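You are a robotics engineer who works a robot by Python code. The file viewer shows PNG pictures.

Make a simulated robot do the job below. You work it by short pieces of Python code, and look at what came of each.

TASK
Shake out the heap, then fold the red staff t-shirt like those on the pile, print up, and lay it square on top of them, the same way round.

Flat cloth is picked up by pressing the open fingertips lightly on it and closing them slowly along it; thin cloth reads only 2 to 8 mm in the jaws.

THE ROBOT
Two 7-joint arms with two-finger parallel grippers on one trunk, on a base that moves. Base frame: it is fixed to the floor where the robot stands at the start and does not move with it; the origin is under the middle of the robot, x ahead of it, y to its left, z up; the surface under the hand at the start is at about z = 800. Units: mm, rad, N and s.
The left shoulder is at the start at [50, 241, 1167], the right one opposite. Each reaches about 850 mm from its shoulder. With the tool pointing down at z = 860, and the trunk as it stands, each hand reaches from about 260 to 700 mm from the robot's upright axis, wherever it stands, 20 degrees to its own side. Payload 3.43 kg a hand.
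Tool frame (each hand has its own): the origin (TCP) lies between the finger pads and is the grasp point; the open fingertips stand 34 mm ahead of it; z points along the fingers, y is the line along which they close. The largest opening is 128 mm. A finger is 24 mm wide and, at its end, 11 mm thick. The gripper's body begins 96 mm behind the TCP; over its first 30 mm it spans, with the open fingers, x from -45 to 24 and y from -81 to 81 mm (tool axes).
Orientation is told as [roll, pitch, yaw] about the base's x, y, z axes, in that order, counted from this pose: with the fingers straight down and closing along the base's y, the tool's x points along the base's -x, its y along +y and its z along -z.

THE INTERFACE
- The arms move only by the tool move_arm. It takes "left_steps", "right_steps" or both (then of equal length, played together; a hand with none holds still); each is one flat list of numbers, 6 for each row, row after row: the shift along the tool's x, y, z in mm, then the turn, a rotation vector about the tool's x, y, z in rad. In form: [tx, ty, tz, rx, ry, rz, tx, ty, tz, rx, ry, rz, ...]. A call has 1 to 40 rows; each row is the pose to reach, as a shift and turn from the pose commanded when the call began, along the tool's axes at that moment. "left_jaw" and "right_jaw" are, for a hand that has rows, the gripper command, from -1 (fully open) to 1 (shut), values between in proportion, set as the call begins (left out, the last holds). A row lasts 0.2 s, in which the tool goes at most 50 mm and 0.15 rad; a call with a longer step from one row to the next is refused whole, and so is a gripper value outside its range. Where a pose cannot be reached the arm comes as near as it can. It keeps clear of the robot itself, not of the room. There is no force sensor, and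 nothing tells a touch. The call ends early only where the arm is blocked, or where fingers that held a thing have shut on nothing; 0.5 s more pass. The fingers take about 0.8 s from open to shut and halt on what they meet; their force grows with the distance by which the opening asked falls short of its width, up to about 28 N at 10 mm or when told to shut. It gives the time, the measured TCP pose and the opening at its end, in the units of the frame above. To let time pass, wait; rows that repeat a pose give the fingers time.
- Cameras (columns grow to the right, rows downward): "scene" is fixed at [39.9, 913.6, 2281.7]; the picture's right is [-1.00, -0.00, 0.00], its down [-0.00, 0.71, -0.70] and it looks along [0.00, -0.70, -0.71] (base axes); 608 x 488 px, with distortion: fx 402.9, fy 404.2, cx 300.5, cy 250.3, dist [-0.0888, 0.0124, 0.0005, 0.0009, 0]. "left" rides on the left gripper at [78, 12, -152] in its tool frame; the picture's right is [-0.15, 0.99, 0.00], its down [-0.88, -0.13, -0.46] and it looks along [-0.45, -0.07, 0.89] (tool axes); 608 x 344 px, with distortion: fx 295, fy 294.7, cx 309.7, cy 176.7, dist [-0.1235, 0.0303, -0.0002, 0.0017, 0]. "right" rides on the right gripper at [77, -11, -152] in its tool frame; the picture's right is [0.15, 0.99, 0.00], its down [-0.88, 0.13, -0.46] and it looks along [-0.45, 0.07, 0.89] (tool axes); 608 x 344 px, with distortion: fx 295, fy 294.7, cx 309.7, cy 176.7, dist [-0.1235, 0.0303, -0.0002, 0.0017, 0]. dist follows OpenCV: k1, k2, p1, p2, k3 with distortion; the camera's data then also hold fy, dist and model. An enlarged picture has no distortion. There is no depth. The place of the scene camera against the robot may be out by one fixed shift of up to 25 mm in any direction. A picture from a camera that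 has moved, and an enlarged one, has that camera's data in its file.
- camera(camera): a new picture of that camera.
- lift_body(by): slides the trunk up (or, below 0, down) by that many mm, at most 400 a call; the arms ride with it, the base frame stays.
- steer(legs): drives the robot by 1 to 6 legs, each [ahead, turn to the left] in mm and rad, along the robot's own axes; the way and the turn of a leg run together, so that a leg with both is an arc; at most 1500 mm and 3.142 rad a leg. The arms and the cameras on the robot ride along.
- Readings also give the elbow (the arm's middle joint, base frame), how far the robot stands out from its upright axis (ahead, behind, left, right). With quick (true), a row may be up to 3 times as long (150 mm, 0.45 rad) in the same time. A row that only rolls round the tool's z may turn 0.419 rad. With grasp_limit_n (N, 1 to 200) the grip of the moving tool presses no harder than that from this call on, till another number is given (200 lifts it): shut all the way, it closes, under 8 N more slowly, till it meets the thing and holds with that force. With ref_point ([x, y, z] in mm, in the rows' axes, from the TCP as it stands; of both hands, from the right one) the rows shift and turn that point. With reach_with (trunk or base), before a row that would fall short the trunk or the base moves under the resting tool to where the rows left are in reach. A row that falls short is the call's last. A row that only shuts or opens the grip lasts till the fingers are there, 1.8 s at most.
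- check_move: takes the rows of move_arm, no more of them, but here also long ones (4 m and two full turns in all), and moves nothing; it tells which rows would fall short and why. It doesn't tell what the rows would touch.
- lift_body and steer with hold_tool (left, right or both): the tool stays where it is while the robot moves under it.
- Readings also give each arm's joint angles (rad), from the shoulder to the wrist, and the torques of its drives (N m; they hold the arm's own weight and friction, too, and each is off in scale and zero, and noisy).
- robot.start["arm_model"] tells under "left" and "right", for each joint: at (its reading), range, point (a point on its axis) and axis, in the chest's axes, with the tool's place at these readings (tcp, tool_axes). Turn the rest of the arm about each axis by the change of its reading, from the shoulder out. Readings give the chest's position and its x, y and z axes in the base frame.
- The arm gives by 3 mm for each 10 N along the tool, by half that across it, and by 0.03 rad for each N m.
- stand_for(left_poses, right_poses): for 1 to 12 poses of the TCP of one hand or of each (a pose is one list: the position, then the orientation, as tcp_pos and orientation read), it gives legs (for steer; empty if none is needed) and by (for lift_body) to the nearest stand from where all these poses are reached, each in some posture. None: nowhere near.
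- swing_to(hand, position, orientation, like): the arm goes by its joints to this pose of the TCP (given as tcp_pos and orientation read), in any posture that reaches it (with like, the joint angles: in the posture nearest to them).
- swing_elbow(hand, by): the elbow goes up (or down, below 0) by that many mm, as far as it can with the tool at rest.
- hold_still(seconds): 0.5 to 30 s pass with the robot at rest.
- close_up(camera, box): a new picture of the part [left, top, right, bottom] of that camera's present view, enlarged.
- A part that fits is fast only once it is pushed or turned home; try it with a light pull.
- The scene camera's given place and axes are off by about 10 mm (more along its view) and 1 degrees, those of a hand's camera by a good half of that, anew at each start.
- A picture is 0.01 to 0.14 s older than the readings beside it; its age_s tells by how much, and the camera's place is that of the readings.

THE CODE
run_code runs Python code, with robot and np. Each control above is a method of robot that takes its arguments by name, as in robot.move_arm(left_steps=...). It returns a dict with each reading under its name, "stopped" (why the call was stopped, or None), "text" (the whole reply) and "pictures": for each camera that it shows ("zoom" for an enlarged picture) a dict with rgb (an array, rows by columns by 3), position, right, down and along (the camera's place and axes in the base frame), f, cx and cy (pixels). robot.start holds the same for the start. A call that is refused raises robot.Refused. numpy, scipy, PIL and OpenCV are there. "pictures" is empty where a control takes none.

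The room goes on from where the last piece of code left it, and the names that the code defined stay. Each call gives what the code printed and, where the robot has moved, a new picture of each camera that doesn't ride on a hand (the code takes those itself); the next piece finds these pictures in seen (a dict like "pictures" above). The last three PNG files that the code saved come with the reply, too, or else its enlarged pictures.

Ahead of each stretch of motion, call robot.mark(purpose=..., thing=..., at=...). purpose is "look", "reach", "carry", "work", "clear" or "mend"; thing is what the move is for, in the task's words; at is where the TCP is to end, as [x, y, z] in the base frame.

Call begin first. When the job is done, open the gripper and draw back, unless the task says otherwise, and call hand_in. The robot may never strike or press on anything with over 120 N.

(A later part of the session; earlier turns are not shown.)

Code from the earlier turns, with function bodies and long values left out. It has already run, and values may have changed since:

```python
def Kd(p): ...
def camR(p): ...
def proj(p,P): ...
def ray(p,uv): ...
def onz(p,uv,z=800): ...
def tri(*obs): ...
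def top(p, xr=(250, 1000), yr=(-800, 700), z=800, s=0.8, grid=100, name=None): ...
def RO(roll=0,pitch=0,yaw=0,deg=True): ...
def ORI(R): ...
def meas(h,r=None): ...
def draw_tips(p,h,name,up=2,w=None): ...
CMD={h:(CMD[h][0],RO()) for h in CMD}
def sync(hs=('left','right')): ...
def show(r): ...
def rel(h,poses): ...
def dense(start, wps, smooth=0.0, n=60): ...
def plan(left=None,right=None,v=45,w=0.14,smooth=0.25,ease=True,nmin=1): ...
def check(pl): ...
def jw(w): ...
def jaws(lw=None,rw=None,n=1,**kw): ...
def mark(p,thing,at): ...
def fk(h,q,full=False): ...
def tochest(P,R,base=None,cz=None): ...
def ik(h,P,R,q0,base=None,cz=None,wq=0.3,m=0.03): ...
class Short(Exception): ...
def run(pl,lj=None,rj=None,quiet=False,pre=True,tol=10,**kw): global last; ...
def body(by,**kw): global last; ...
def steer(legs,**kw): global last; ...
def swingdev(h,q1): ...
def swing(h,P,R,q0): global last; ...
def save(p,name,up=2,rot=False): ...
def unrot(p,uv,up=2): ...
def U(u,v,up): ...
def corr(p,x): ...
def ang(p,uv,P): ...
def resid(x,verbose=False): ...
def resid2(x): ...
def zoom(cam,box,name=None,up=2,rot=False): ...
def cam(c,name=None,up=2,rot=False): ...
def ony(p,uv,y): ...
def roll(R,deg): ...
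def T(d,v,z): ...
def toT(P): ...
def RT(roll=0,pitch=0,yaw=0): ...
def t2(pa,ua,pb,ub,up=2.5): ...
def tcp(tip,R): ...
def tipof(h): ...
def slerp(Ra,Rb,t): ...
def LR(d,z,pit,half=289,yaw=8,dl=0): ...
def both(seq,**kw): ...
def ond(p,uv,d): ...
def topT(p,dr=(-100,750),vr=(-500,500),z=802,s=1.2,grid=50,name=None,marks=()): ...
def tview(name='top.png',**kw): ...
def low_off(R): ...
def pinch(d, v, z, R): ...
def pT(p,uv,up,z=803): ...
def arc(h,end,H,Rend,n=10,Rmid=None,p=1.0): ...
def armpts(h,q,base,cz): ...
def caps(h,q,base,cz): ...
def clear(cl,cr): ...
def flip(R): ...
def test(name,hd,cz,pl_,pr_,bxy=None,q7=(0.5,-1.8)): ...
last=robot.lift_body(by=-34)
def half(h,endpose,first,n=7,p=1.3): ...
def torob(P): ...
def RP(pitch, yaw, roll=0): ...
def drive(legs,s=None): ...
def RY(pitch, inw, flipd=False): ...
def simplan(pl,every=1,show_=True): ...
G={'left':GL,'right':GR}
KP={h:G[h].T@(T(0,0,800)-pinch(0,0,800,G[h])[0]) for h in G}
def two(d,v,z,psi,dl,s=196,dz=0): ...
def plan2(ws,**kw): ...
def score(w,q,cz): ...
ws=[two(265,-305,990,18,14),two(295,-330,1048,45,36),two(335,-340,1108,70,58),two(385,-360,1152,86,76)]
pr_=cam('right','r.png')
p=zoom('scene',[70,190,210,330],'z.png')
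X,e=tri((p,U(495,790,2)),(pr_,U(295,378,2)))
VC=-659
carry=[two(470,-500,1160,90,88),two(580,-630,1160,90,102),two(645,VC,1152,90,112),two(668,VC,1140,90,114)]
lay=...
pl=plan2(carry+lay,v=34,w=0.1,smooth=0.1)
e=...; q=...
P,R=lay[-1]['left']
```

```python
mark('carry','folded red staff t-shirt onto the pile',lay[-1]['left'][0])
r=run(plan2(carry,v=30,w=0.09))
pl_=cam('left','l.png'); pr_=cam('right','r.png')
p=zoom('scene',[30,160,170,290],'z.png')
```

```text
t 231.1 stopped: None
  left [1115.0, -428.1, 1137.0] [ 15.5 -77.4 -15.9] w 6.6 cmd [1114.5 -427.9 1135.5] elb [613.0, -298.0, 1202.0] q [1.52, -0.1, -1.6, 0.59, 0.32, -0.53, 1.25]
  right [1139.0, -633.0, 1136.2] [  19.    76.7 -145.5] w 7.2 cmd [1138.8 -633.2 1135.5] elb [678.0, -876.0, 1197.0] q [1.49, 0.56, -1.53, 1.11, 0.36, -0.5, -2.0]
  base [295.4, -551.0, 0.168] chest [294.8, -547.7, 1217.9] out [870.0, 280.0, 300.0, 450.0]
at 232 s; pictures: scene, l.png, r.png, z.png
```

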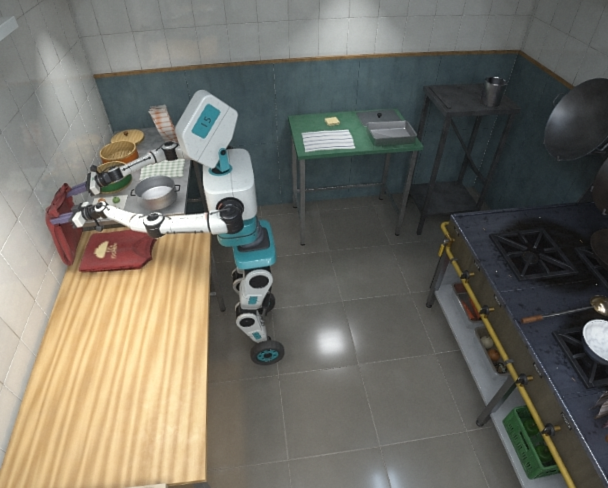

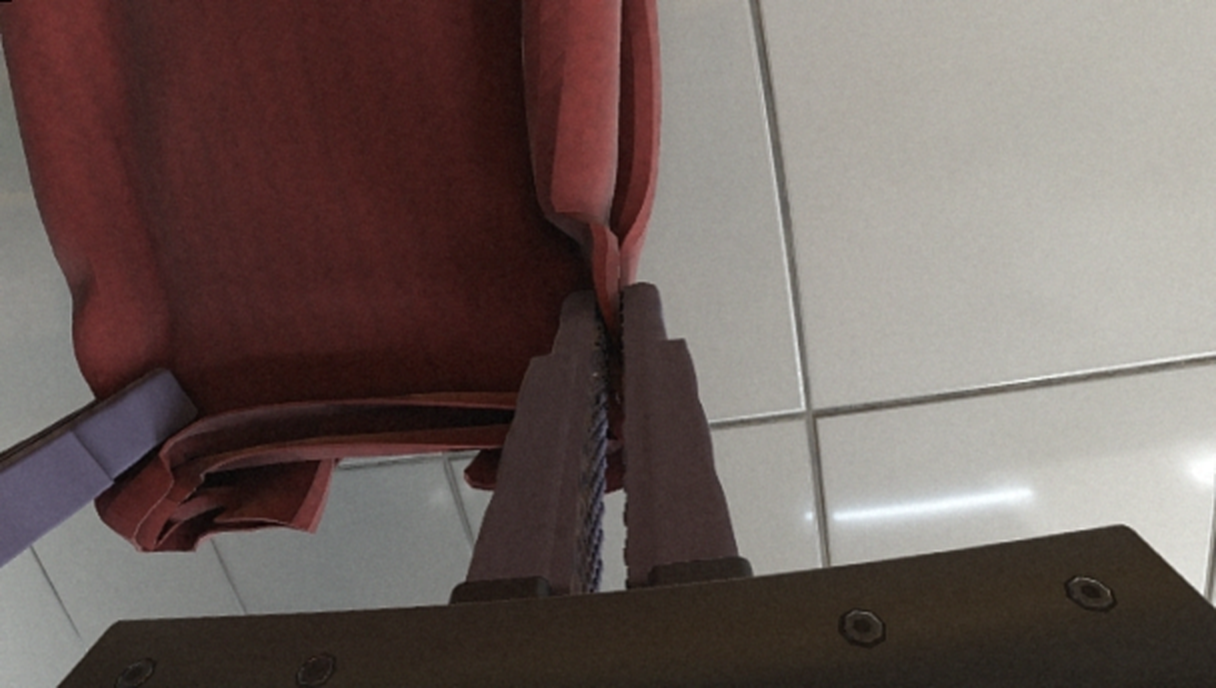

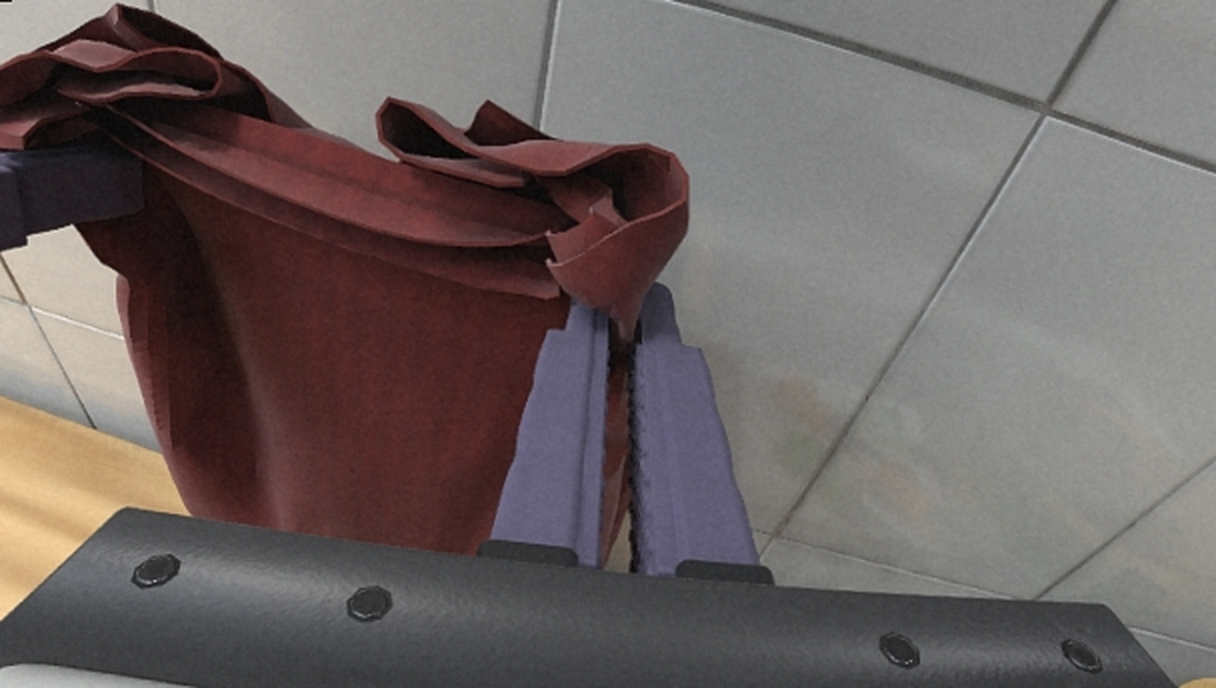

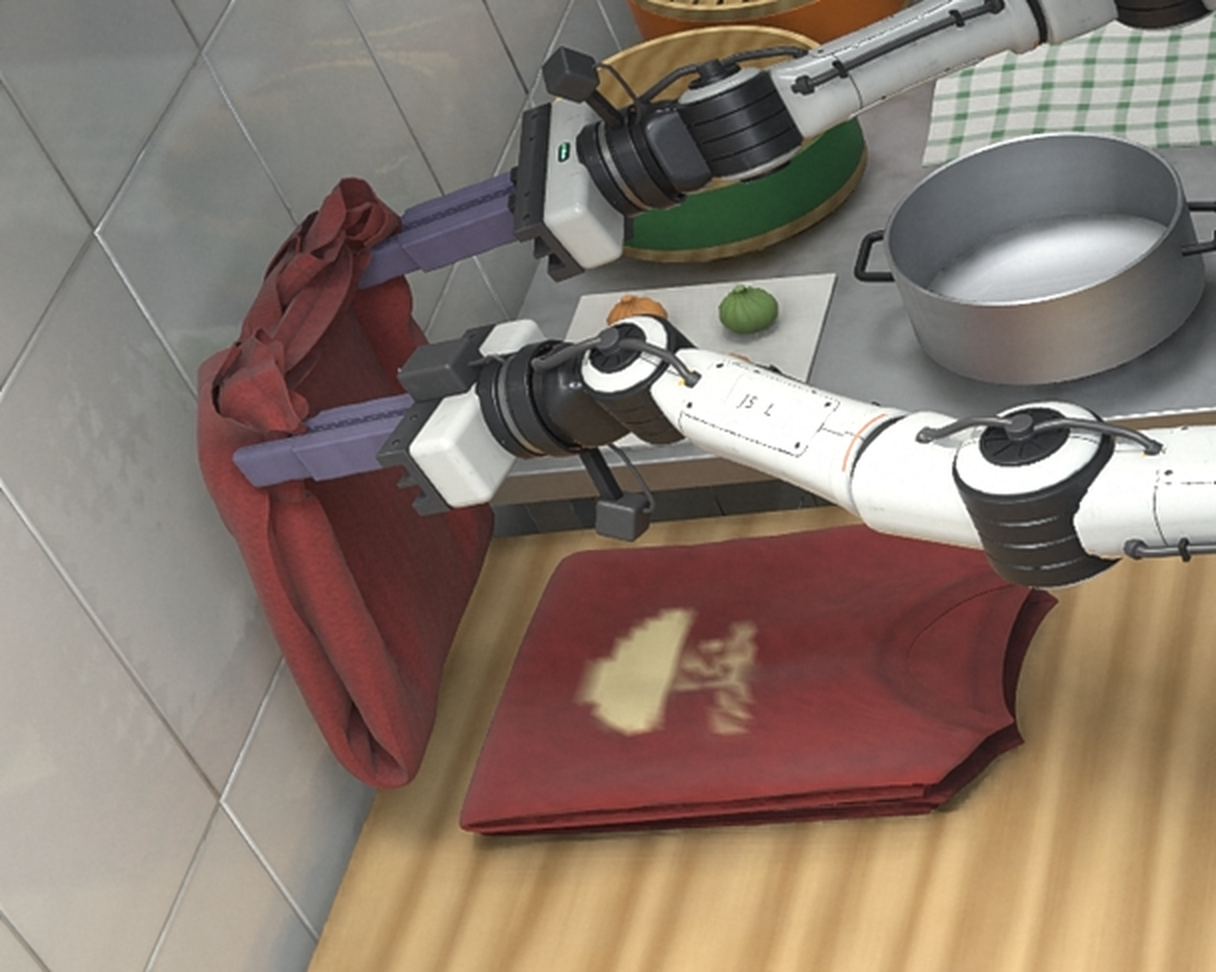

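```python
for z in [840,855,870,890]:
    print(z,'scene',[np.round(pT(p,uv,2,z)).tolist() for uv in [(385,787),(415,770),(340,760),(437,690),(490,550)]])
print(np.round(pT(p,(461,824),2,826)))
```

```text
840 scene [[701.0, -554.0], [685.0, -568.0], [739.0, -585.0], [691.0, -645.0], [690.0, -790.0]]
855 scene [[691.0, -539.0], [675.0, -552.0], [728.0, -569.0], [681.0, -629.0], [680.0, -772.0]]
870 scene [[681.0, -524.0], [665.0, -537.0], [717.0, -553.0], [670.0, -613.0], [670.0, -755.0]]
890 scene [[667.0, -503.0], [652.0, -516.0], [703.0, -533.0], [657.0, -591.0], [657.0, -731.0]]
[ 650. -526.]
at 232 s; pictures: none, as the robot has not moved
```

```python
lay1=[two(648,VC,1128,90,114),two(636,VC,1108,90,114),two(612,VC,1084,90,113),two(570,VC,1047,90,111),two(530,VC,1012,90,109)]
r=run(plan2(lay1,v=16,w=0.09))
pl_=cam('left','l.png'); pr_=cam('right','r.png')
p=zoom('scene',[50,180,170,290],'z.png')
```

```text
t 235.5 stopped: None
  left [977.3, -443.6, 1011.4] [  9.7 -72.8 -10.3] w 6.6 cmd [ 977.2 -444.  1010.6] elb [586.0, -200.0, 1141.0] q [1.32, 0.23, -1.67, 1.41, 0.01, -1.01, 1.56]
  right [1001.9, -649.7, 1012.3] [  11.5   72.2 -152.8] w 7.2 cmd [1001.5 -649.4 1010.6] elb [623.0, -956.9, 1133.0] q [1.16, 0.84, -1.46, 1.72, -0.01, -0.79, -1.73]
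  base [295.4, -551.0, 0.168] chest [294.7, -547.7, 1218.7] out [730.0, 280.0, 360.0, 520.0]
at 236 s; pictures: scene, l.png, r.png, z.png
```

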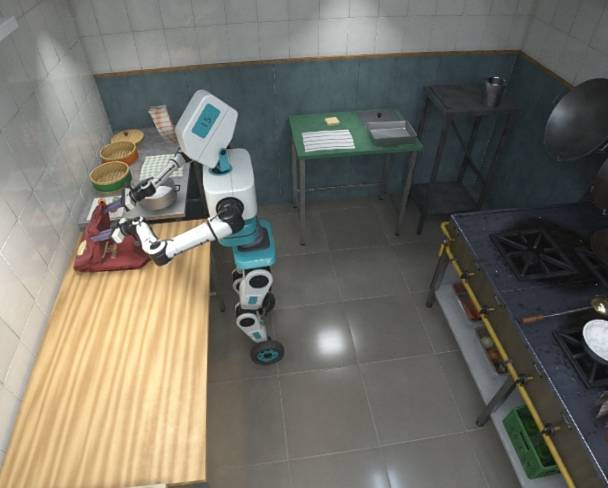

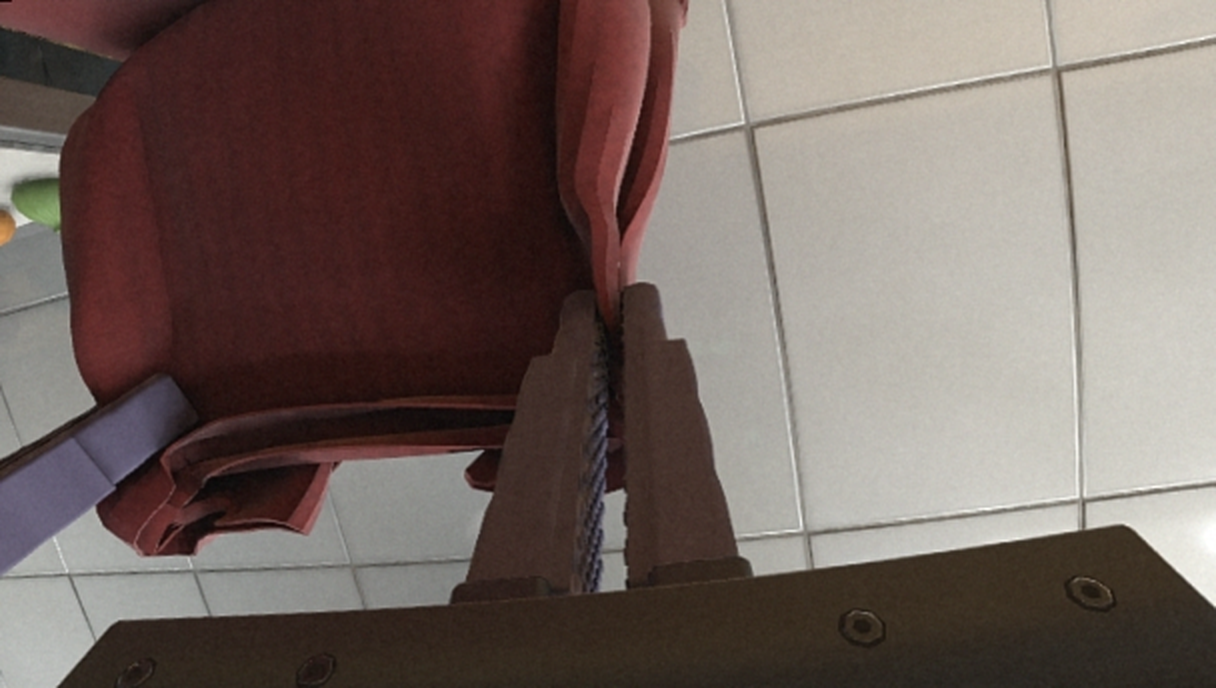

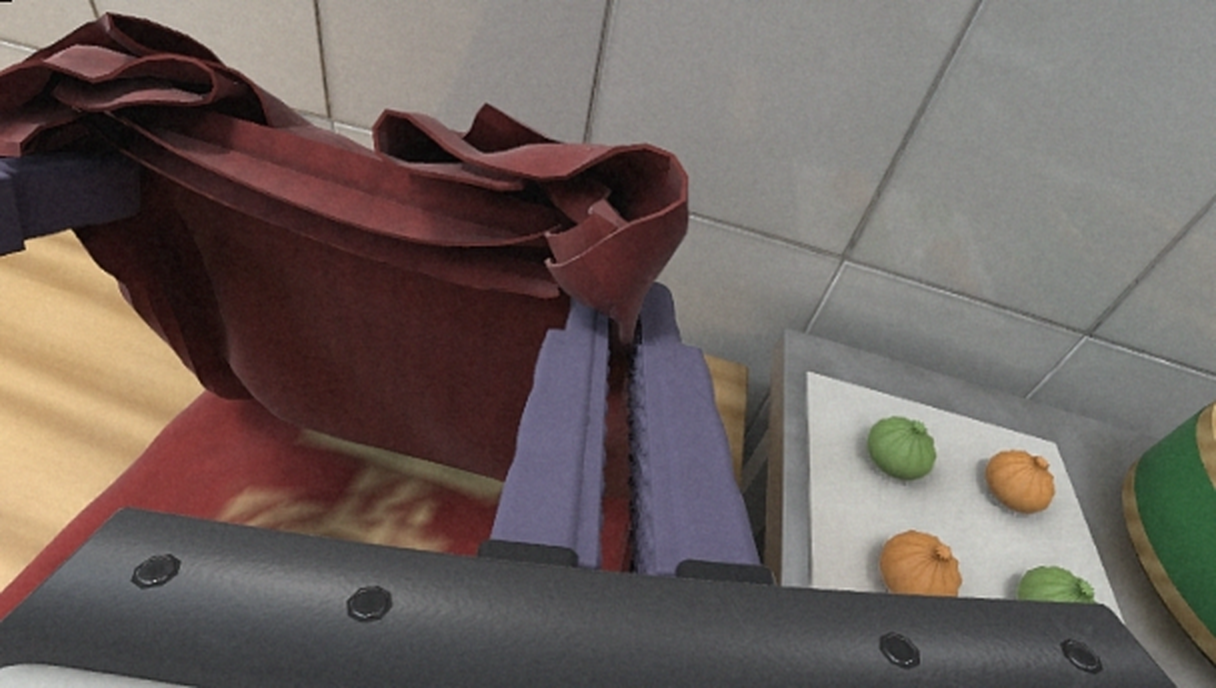

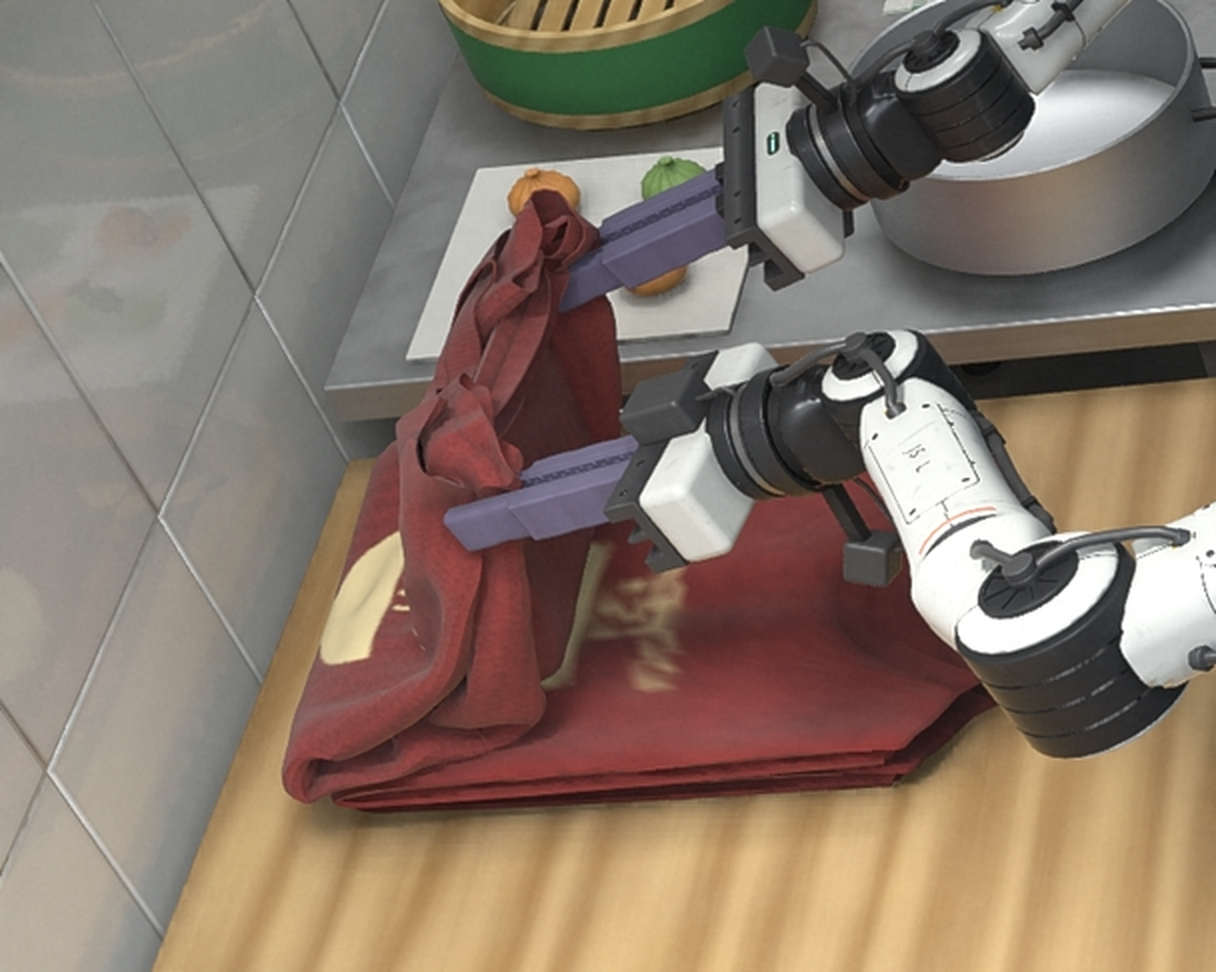

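```python
for z in [835,845,855,865]:
    print(z,'scene',[np.round(pT(p,uv,2,z)).tolist() for uv in [(283,775),(305,802),(380,455),(322,655),(400,533),(545,715)]])
print(np.round(pT(p,(333,800),2,820)))
p2=zoom('scene',[68,225,128,280],'z.png')
```

```text
835 scene [[678.0, -539.0], [660.0, -516.0], [690.0, -811.0], [681.0, -635.0], [661.0, -736.0], [540.0, -567.0]]
845 scene [[671.0, -529.0], [653.0, -506.0], [684.0, -799.0], [674.0, -624.0], [654.0, -725.0], [535.0, -556.0]]
855 scene [[664.0, -519.0], [647.0, -496.0], [677.0, -787.0], [667.0, -613.0], [648.0, -713.0], [529.0, -546.0]]
865 scene [[658.0, -509.0], [640.0, -486.0], [670.0, -775.0], [661.0, -603.0], [641.0, -702.0], [523.0, -536.0]]
[ 654. -530.]
at 236 s; pictures: z.png
```

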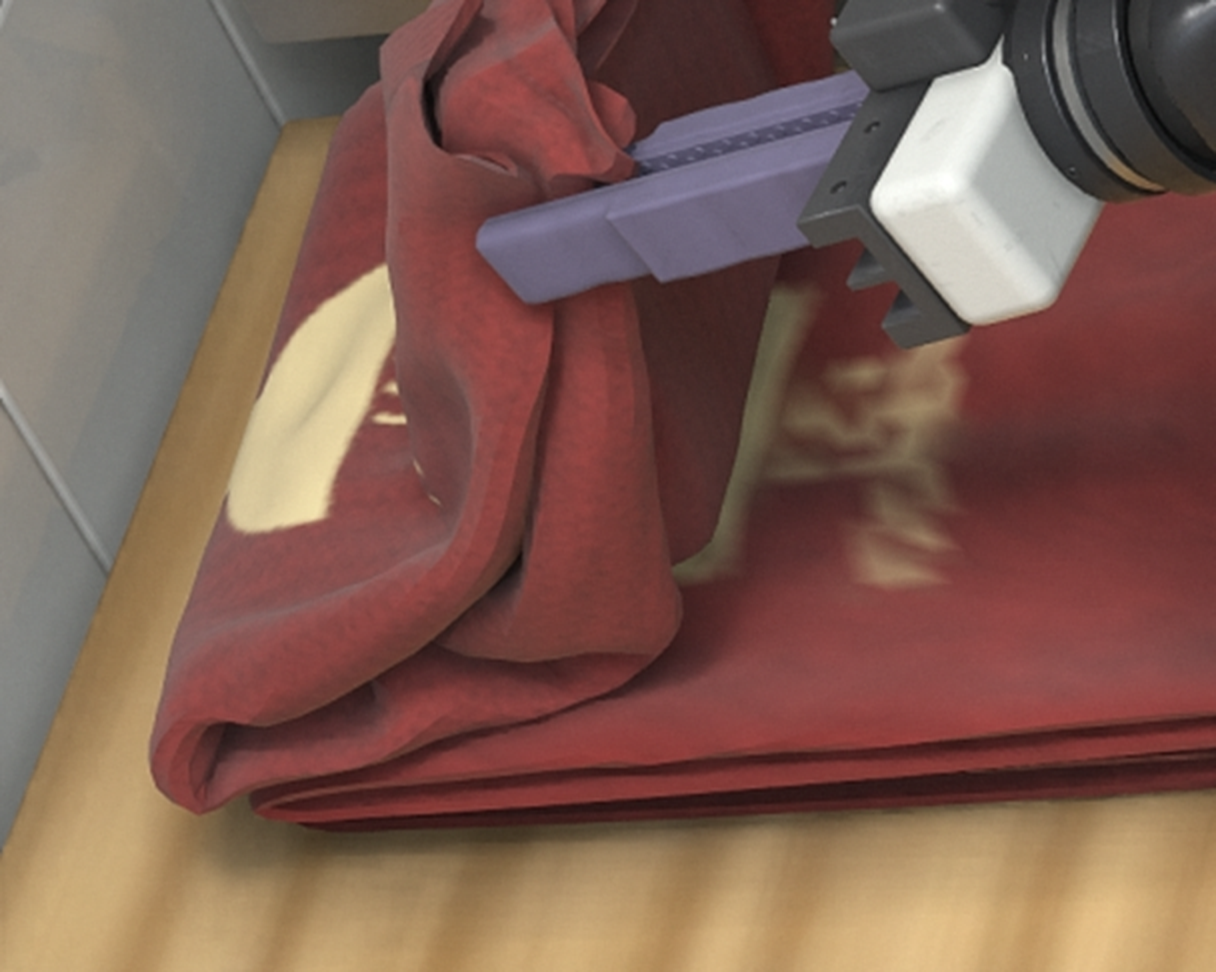

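```python
lay2=[two(475,VC,1003,90,107,s=198),two(432,VC,970,90,105,s=200),two(404,VC,935,90,103,s=200)]
r=run(plan2(lay2,v=16,w=0.09))
pl_=cam('left','l.png'); pr_=cam('right','r.png')
p=zoom('scene',[65,200,165,285],'z.png')
```

```text
t 238.6 stopped: None
  left [851.5, -456.1, 938.1] [  4.1 -66.9  -5. ] w 6.9 cmd [ 851.8 -456.8  937.3] elb [561.0, -172.0, 1104.0] q [1.19, 0.34, -1.77, 1.8, -0.07, -1.3, 1.67]
  right [876.2, -666.4, 938.7] [   5.6   66.9 -158.2] w 7.2 cmd [ 876.7 -666.1  937.4] elb [575.0, -999.0, 1115.0] q [0.96, 1.01, -1.54, 2.08, -0.21, -0.98, -1.57]
  base [295.4, -551.0, 0.168] chest [294.7, -547.6, 1219.1] out [600.0, 280.0, 380.0, 550.0]
at 239 s; pictures: scene, l.png, r.png, z.png
```

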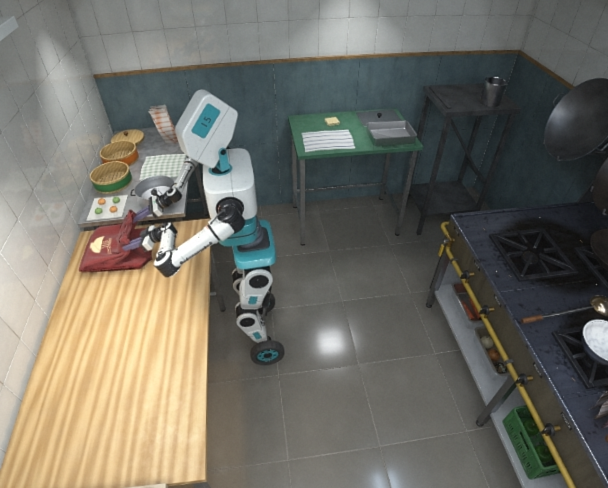

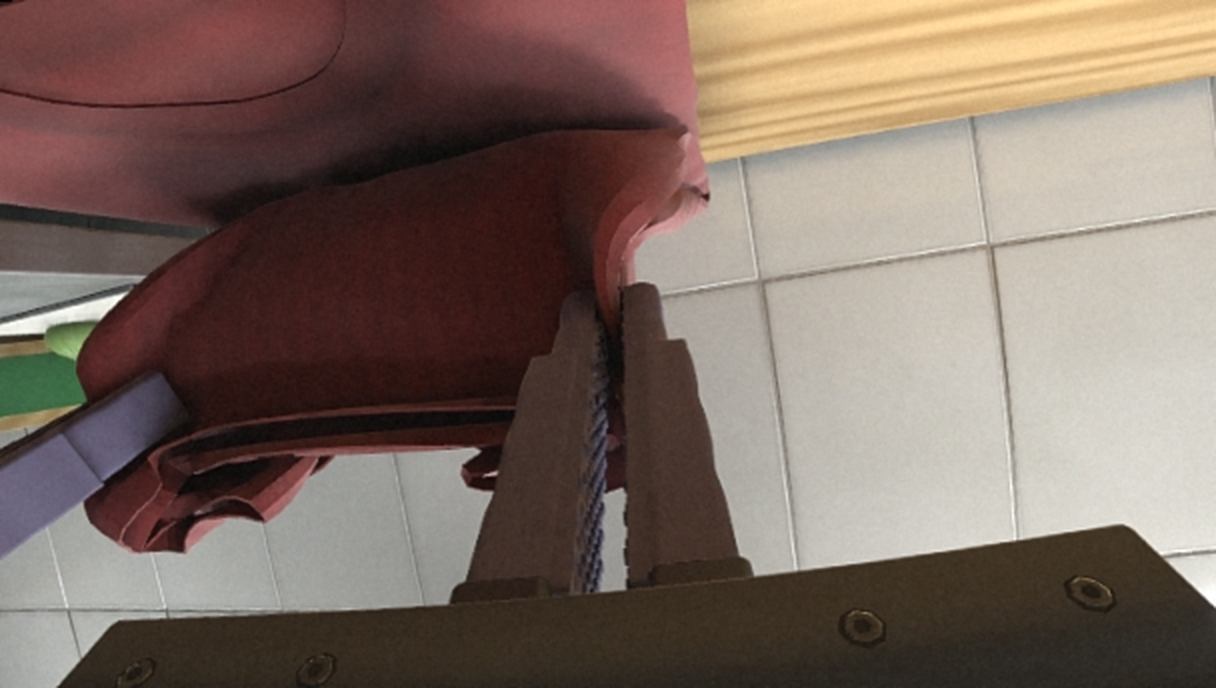

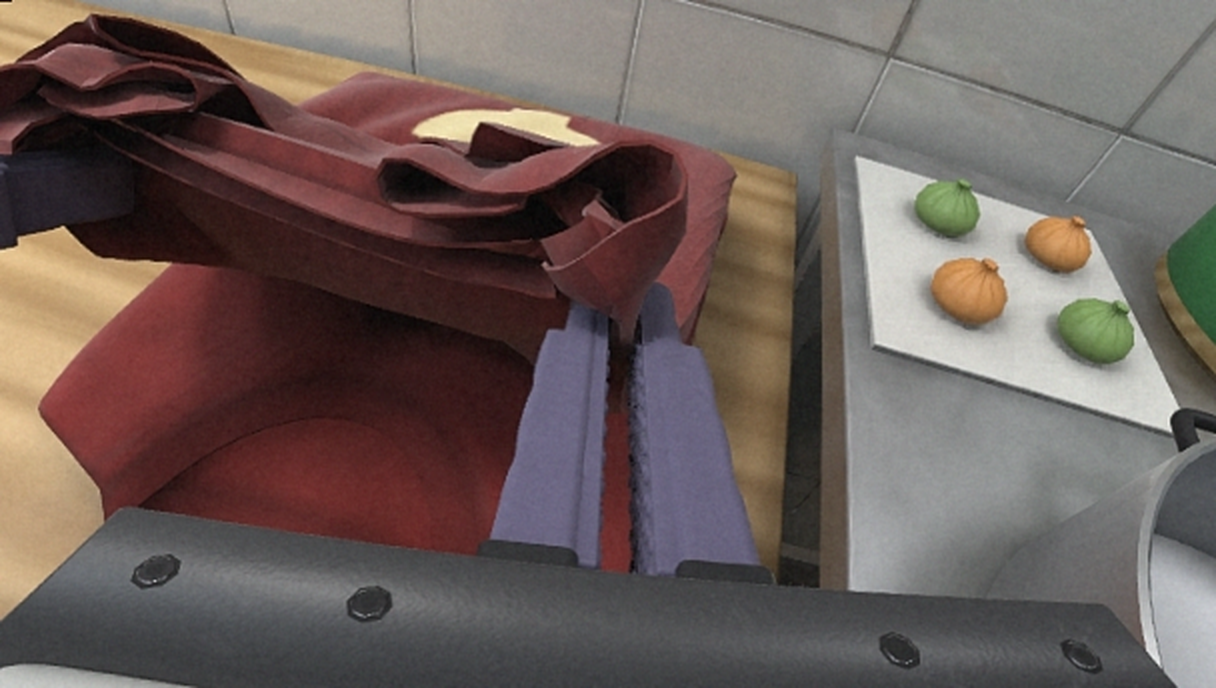

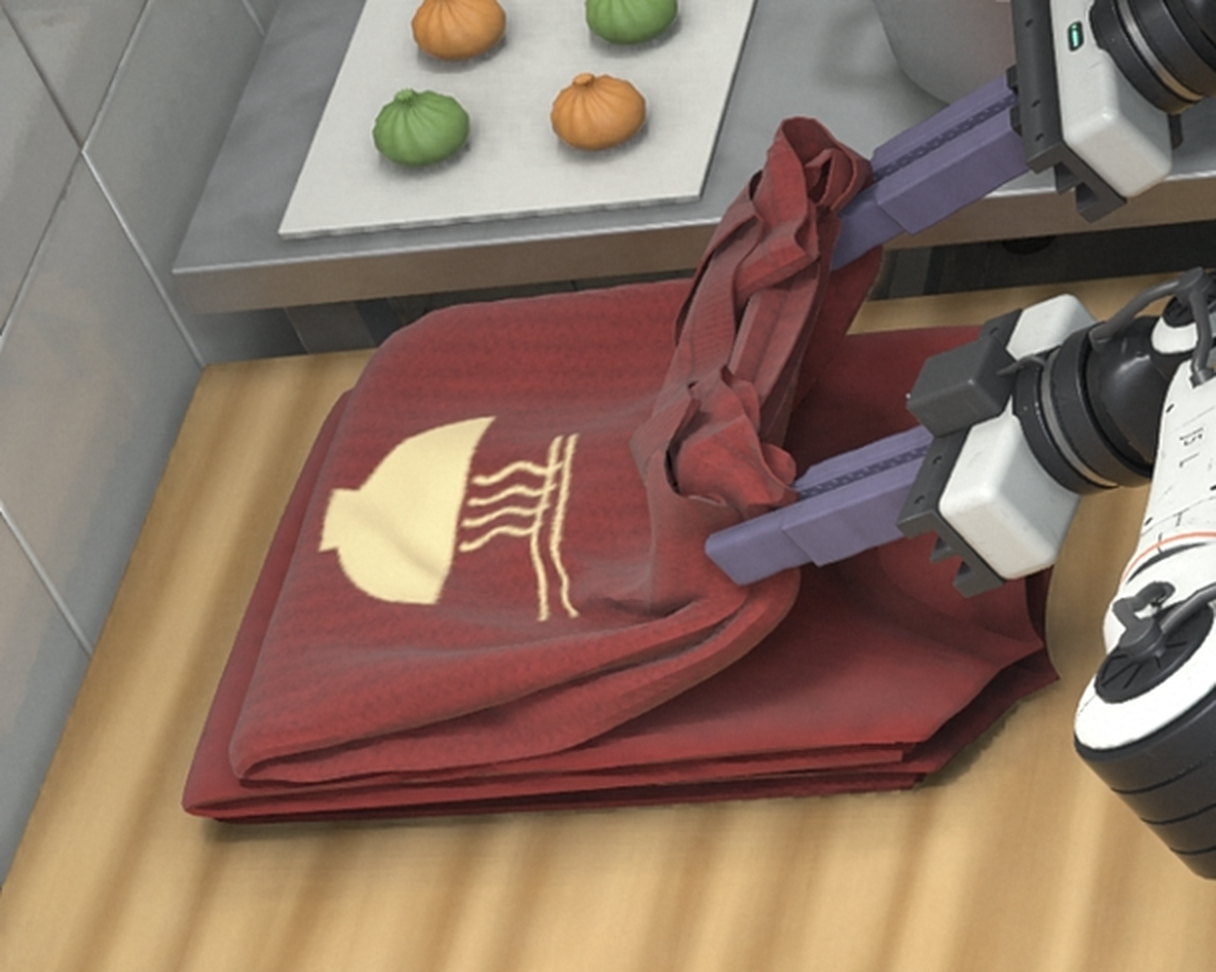

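```python
print(np.round(pT(p,(184,803),2,820)),np.round(pT(p,(345,393),2,826)))
for nm,a,b in [('left corner',(232,760),(362,72)),('right corner',(395,333),(735,178)),('print foot L',(320,549),(470,110))]:
    X,e=tri((p,U(*a,2)),(pr_,U(*b,2)));print(nm,np.round(toT(X)),e)
for z in [835,845,855]:
    print(z,'scene',[np.round(pT(p,uv,2,z)).tolist() for uv in [(230,755),(243,780),(300,560),(372,365),(420,318),(690,280),(540,757)]])
topT(p,dr=(250,720),vr=(-860,-440),z=848,s=2.2,name='t.png')
```

```text
[ 655. -533.] [ 643. -789.]
left corner [ 622. -525.  855.] [4.1, 4.1]
right corner [ 613. -798.  855.] [1.9, 1.9]
print foot L [ 595. -625.  872.] [5.2, 5.2]
835 scene [[632.0, -544.0], [623.0, -528.0], [631.0, -665.0], [629.0, -797.0], [614.0, -828.0], [490.0, -838.0], [498.0, -524.0]]
845 scene [[626.0, -534.0], [617.0, -518.0], [625.0, -654.0], [623.0, -785.0], [608.0, -816.0], [484.0, -826.0], [492.0, -514.0]]
855 scene [[620.0, -524.0], [611.0, -508.0], [619.0, -643.0], [616.0, -773.0], [601.0, -804.0], [479.0, -814.0], [487.0, -504.0]]
at 239 s; pictures: t.png
```

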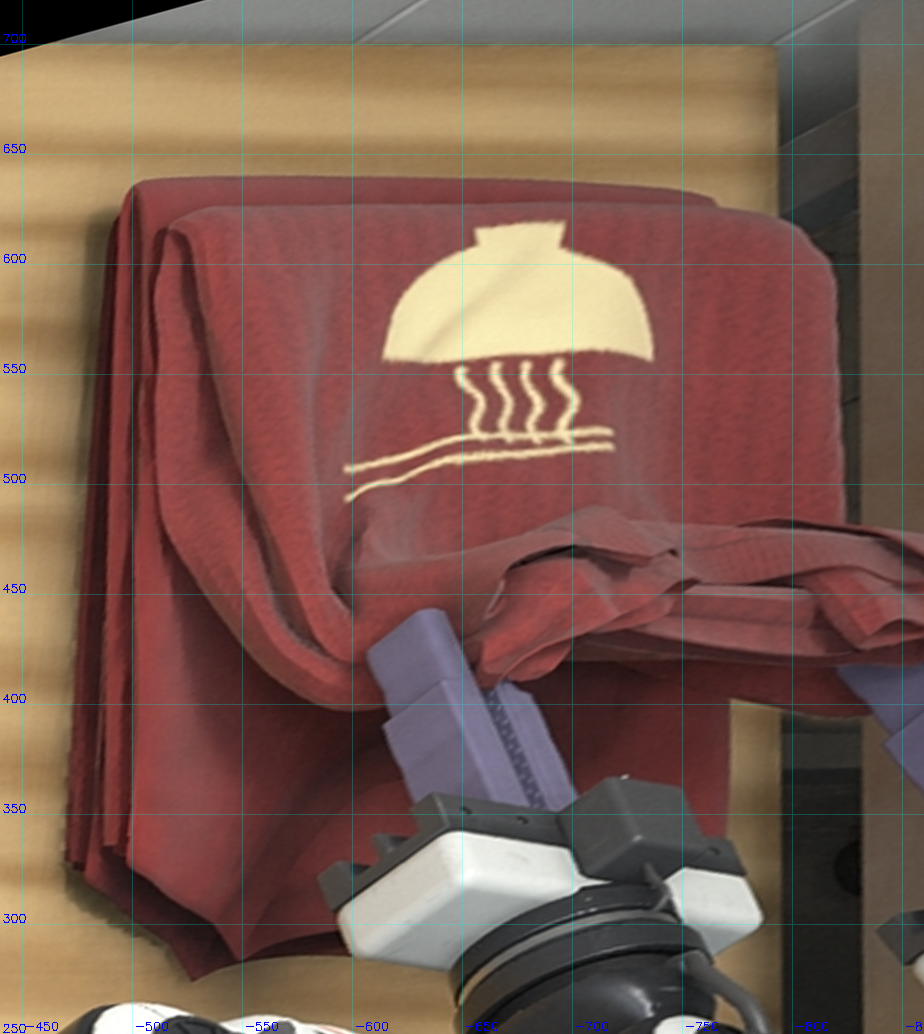

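```python
VC=-657
mark('mend','folded red staff t-shirt, square on the pile',two(400,VC,865,90,100)['left'][0])
up=[two(450,VC,985,90,106,s=200),two(520,VC,1055,90,110,s=200),two(590,VC,1120,90,113,s=200),two(630,VC,1135,90,114,s=200),two(636,VC,1126,90,114,s=200)]
r=run(plan2(up,v=24,w=0.09))
dn=[two(634,VC,1108,90,114,s=200),two(612,VC,1086,90,113,s=200),two(570,VC,1050,90,111,s=200),two(515,VC,1003,90,107,s=200),two(472,VC,968,90,105,s=200),two(446,VC,935,90,103,s=200)]
r=run(plan2(dn,v=17,w=0.09))
pl_=cam('left','l.png'); pr_=cam('right','r.png')
p=zoom('scene',[65,200,165,285],'z.png')
```

```text
t 242.1 stopped: None
  left [1081.3, -427.3, 1121.7] [ 14.9 -77.4 -15.6] w 6.6 cmd [1082.2 -427.6 1121.5] elb [608.0, -250.0, 1194.0] q [1.49, 0.06, -1.6, 0.92, 0.2, -0.7, 1.37]
  right [1106.8, -636.0, 1122.4] [  19.3   76.7 -145. ] w 7.2 cmd [1107.1 -637.  1121.5] elb [666.0, -903.0, 1179.0] q [1.41, 0.65, -1.45, 1.31, 0.26, -0.59, -1.97]
  base [295.4, -551.0, 0.168] chest [294.6, -547.6, 1218.1] out [830.0, 280.0, 300.0, 480.0]
t 246.5 stopped: None
  left [893.7, -448.8, 938.1] [  4.2 -67.   -5.3] w 6.6 cmd [ 893.3 -449.9  937.3] elb [565.0, -178.0, 1107.0] q [1.2, 0.32, -1.74, 1.65, -0.04, -1.17, 1.64]
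  right [917.8, -658.8, 939.1] [   5.9   66.6 -157.9] w 7.2 cmd [ 918.2 -659.2  937.4] elb [589.0, -983.0, 1107.0] q [0.96, 0.93, -1.46, 1.94, -0.13, -0.9, -1.65]
  base [295.4, -551.0, 0.168] chest [294.6, -547.6, 1219.1] out [640.0, 280.0, 380.0, 540.0]
at 247 s; pictures: scene, l.png, r.png, z.png
```

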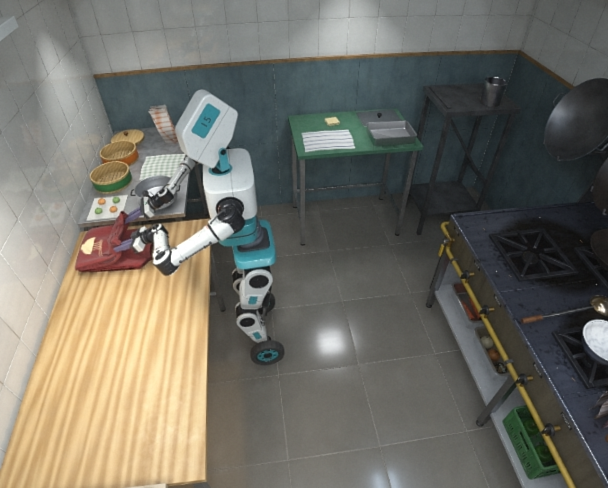

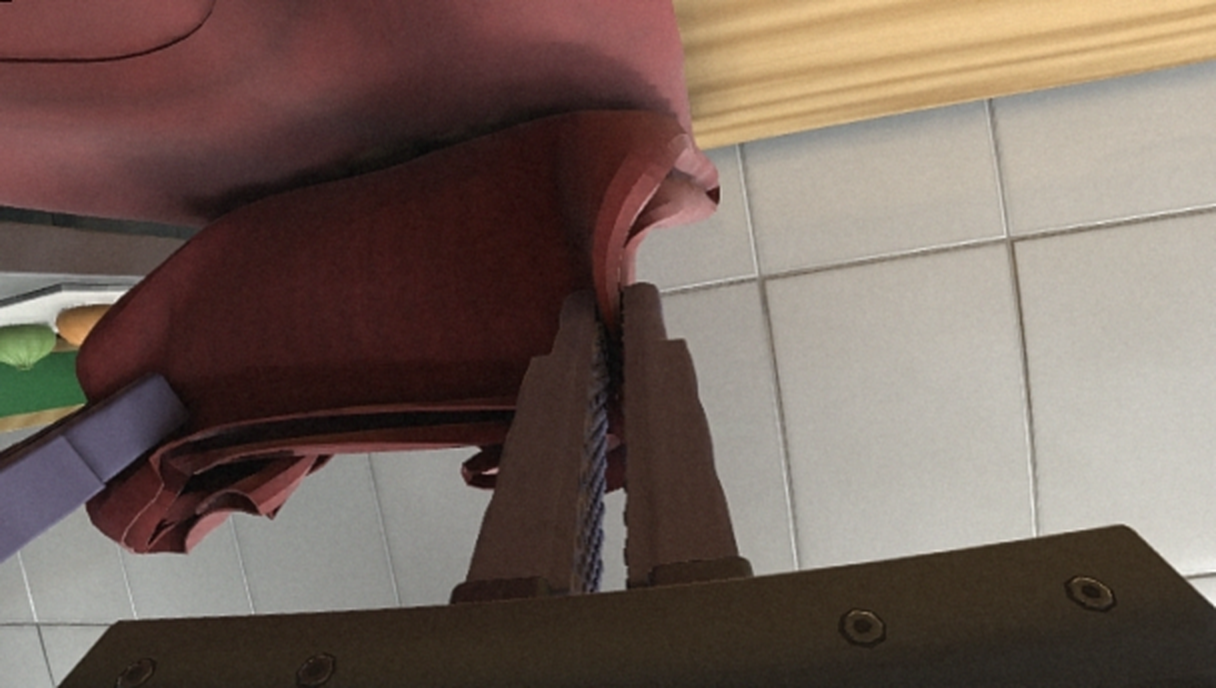

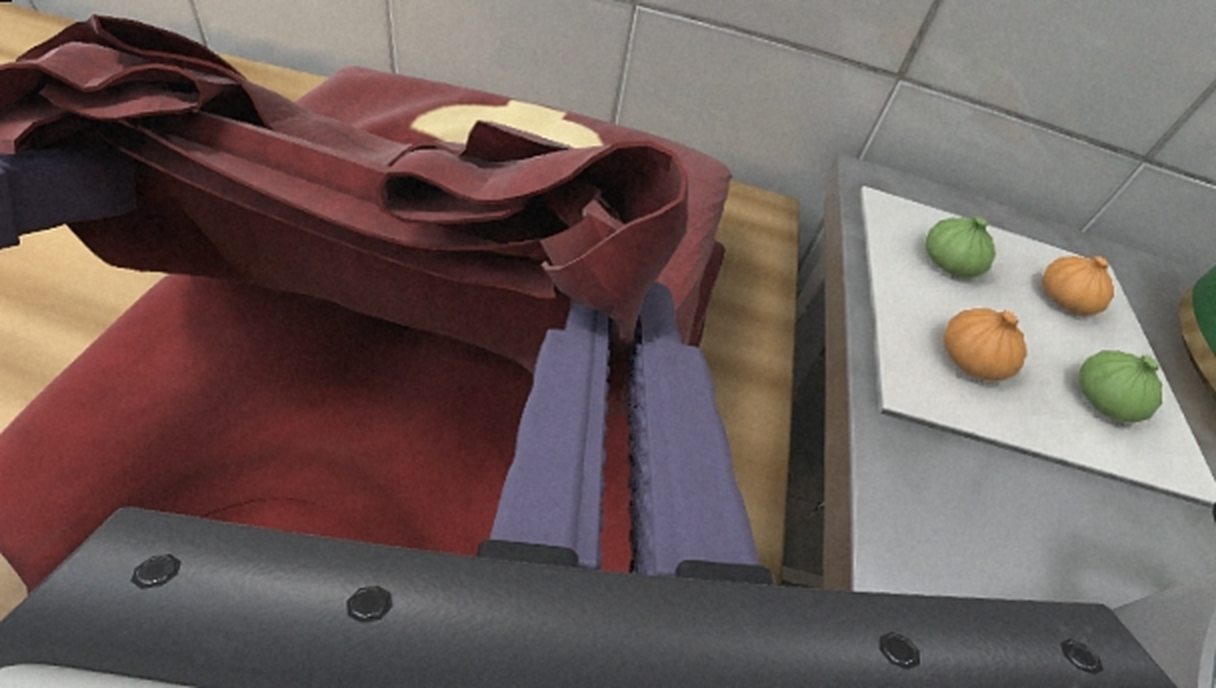

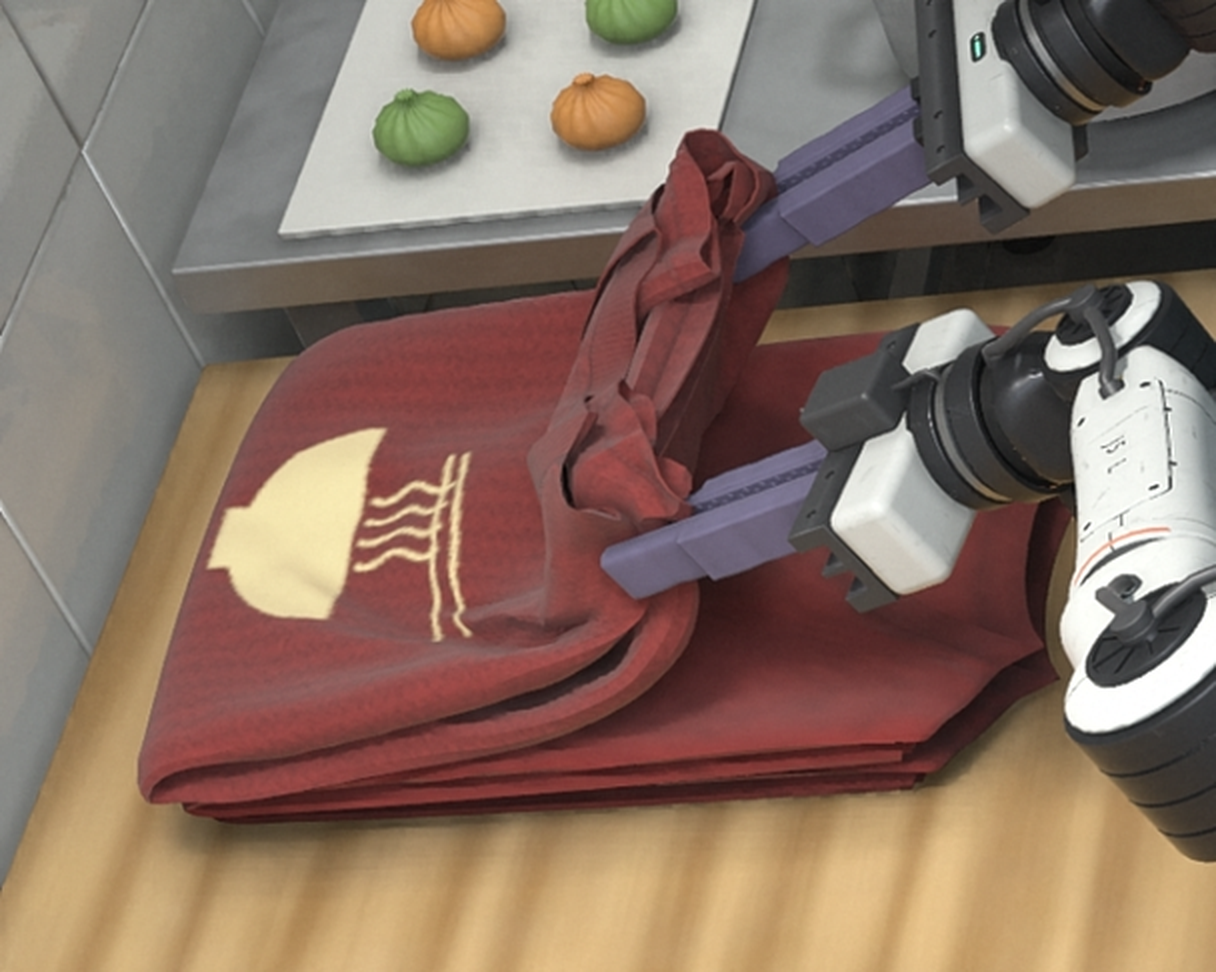

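```python
for nm,a,b in [('left corner',(139,778),(345,67)),('right corner',(315,345),(731,172)),('print foot R',(227,510),(510,101))]:
    X,e=tri((p,U(*a,2)),(pr_,U(*b,2)));print(nm,np.round(toT(X)),e)
topT(p,dr=(250,720),vr=(-860,-440),z=852,s=2.2,name='t.png')
```

```text
left corner [ 656. -515.  859.] [3.8, 3.8]
right corner [ 646. -790.  861.] [3.8, 3.8]
print foot R [ 638. -648.  881.] [3.5, 3.5]
at 247 s; pictures: t.png
```

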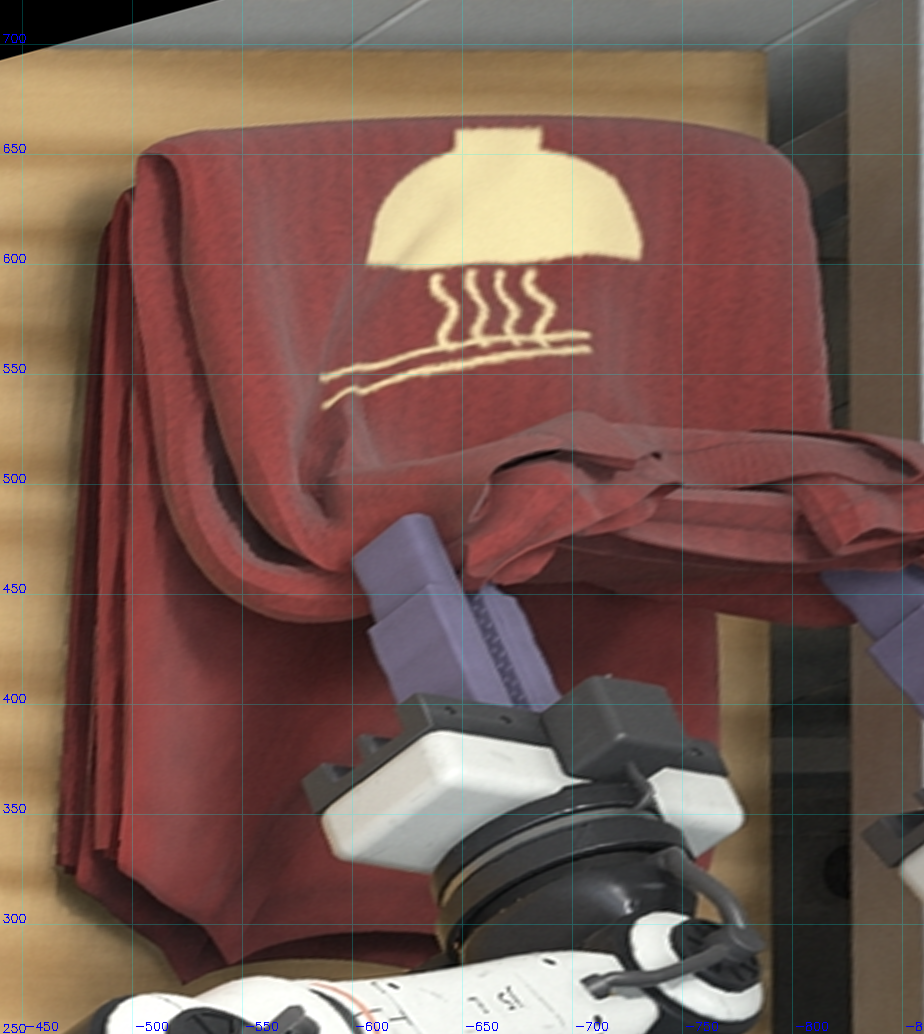

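```python
mark('carry','folded red staff t-shirt onto the pile',two(403,VC,872,90,103)['left'][0])
dn=[two(420,VC,902,90,103,s=202),two(403,VC,872,90,103,s=204)]
P,R=dn[-1]['left'];print('cam',toT(P+R@np.array([78,12,-152])))
r=run(plan2(dn,v=14,w=0.09))
pl_=cam('left','l.png'); pr_=cam('right','r.png')
p=zoom('scene',[65,200,165,285],'z.png')
```

```text
cam [ 200.2 -514.8  862.7]
t 248.7 stopped: None
  left [850.9, -452.3, 875.9] [  4.3 -67.2  -5.5] w 6.9 cmd [ 850.4 -452.9  874.3] elb [547.0, -180.0, 1070.0] q [1.07, 0.32, -1.81, 1.66, -0.22, -1.22, 1.74]
  right [875.8, -665.3, 877.2] [   6.1   66.8 -157.7] w 7.2 cmd [ 875.7 -666.3  874.4] elb [568.0, -986.0, 1080.0] q [0.8, 0.93, -1.51, 1.93, -0.39, -0.92, -1.48]
  base [295.4, -551.0, 0.168] chest [294.5, -547.6, 1218.6] out [600.0, 280.0, 380.0, 540.0]
at 249 s; pictures: scene, l.png, r.png, z.png
```

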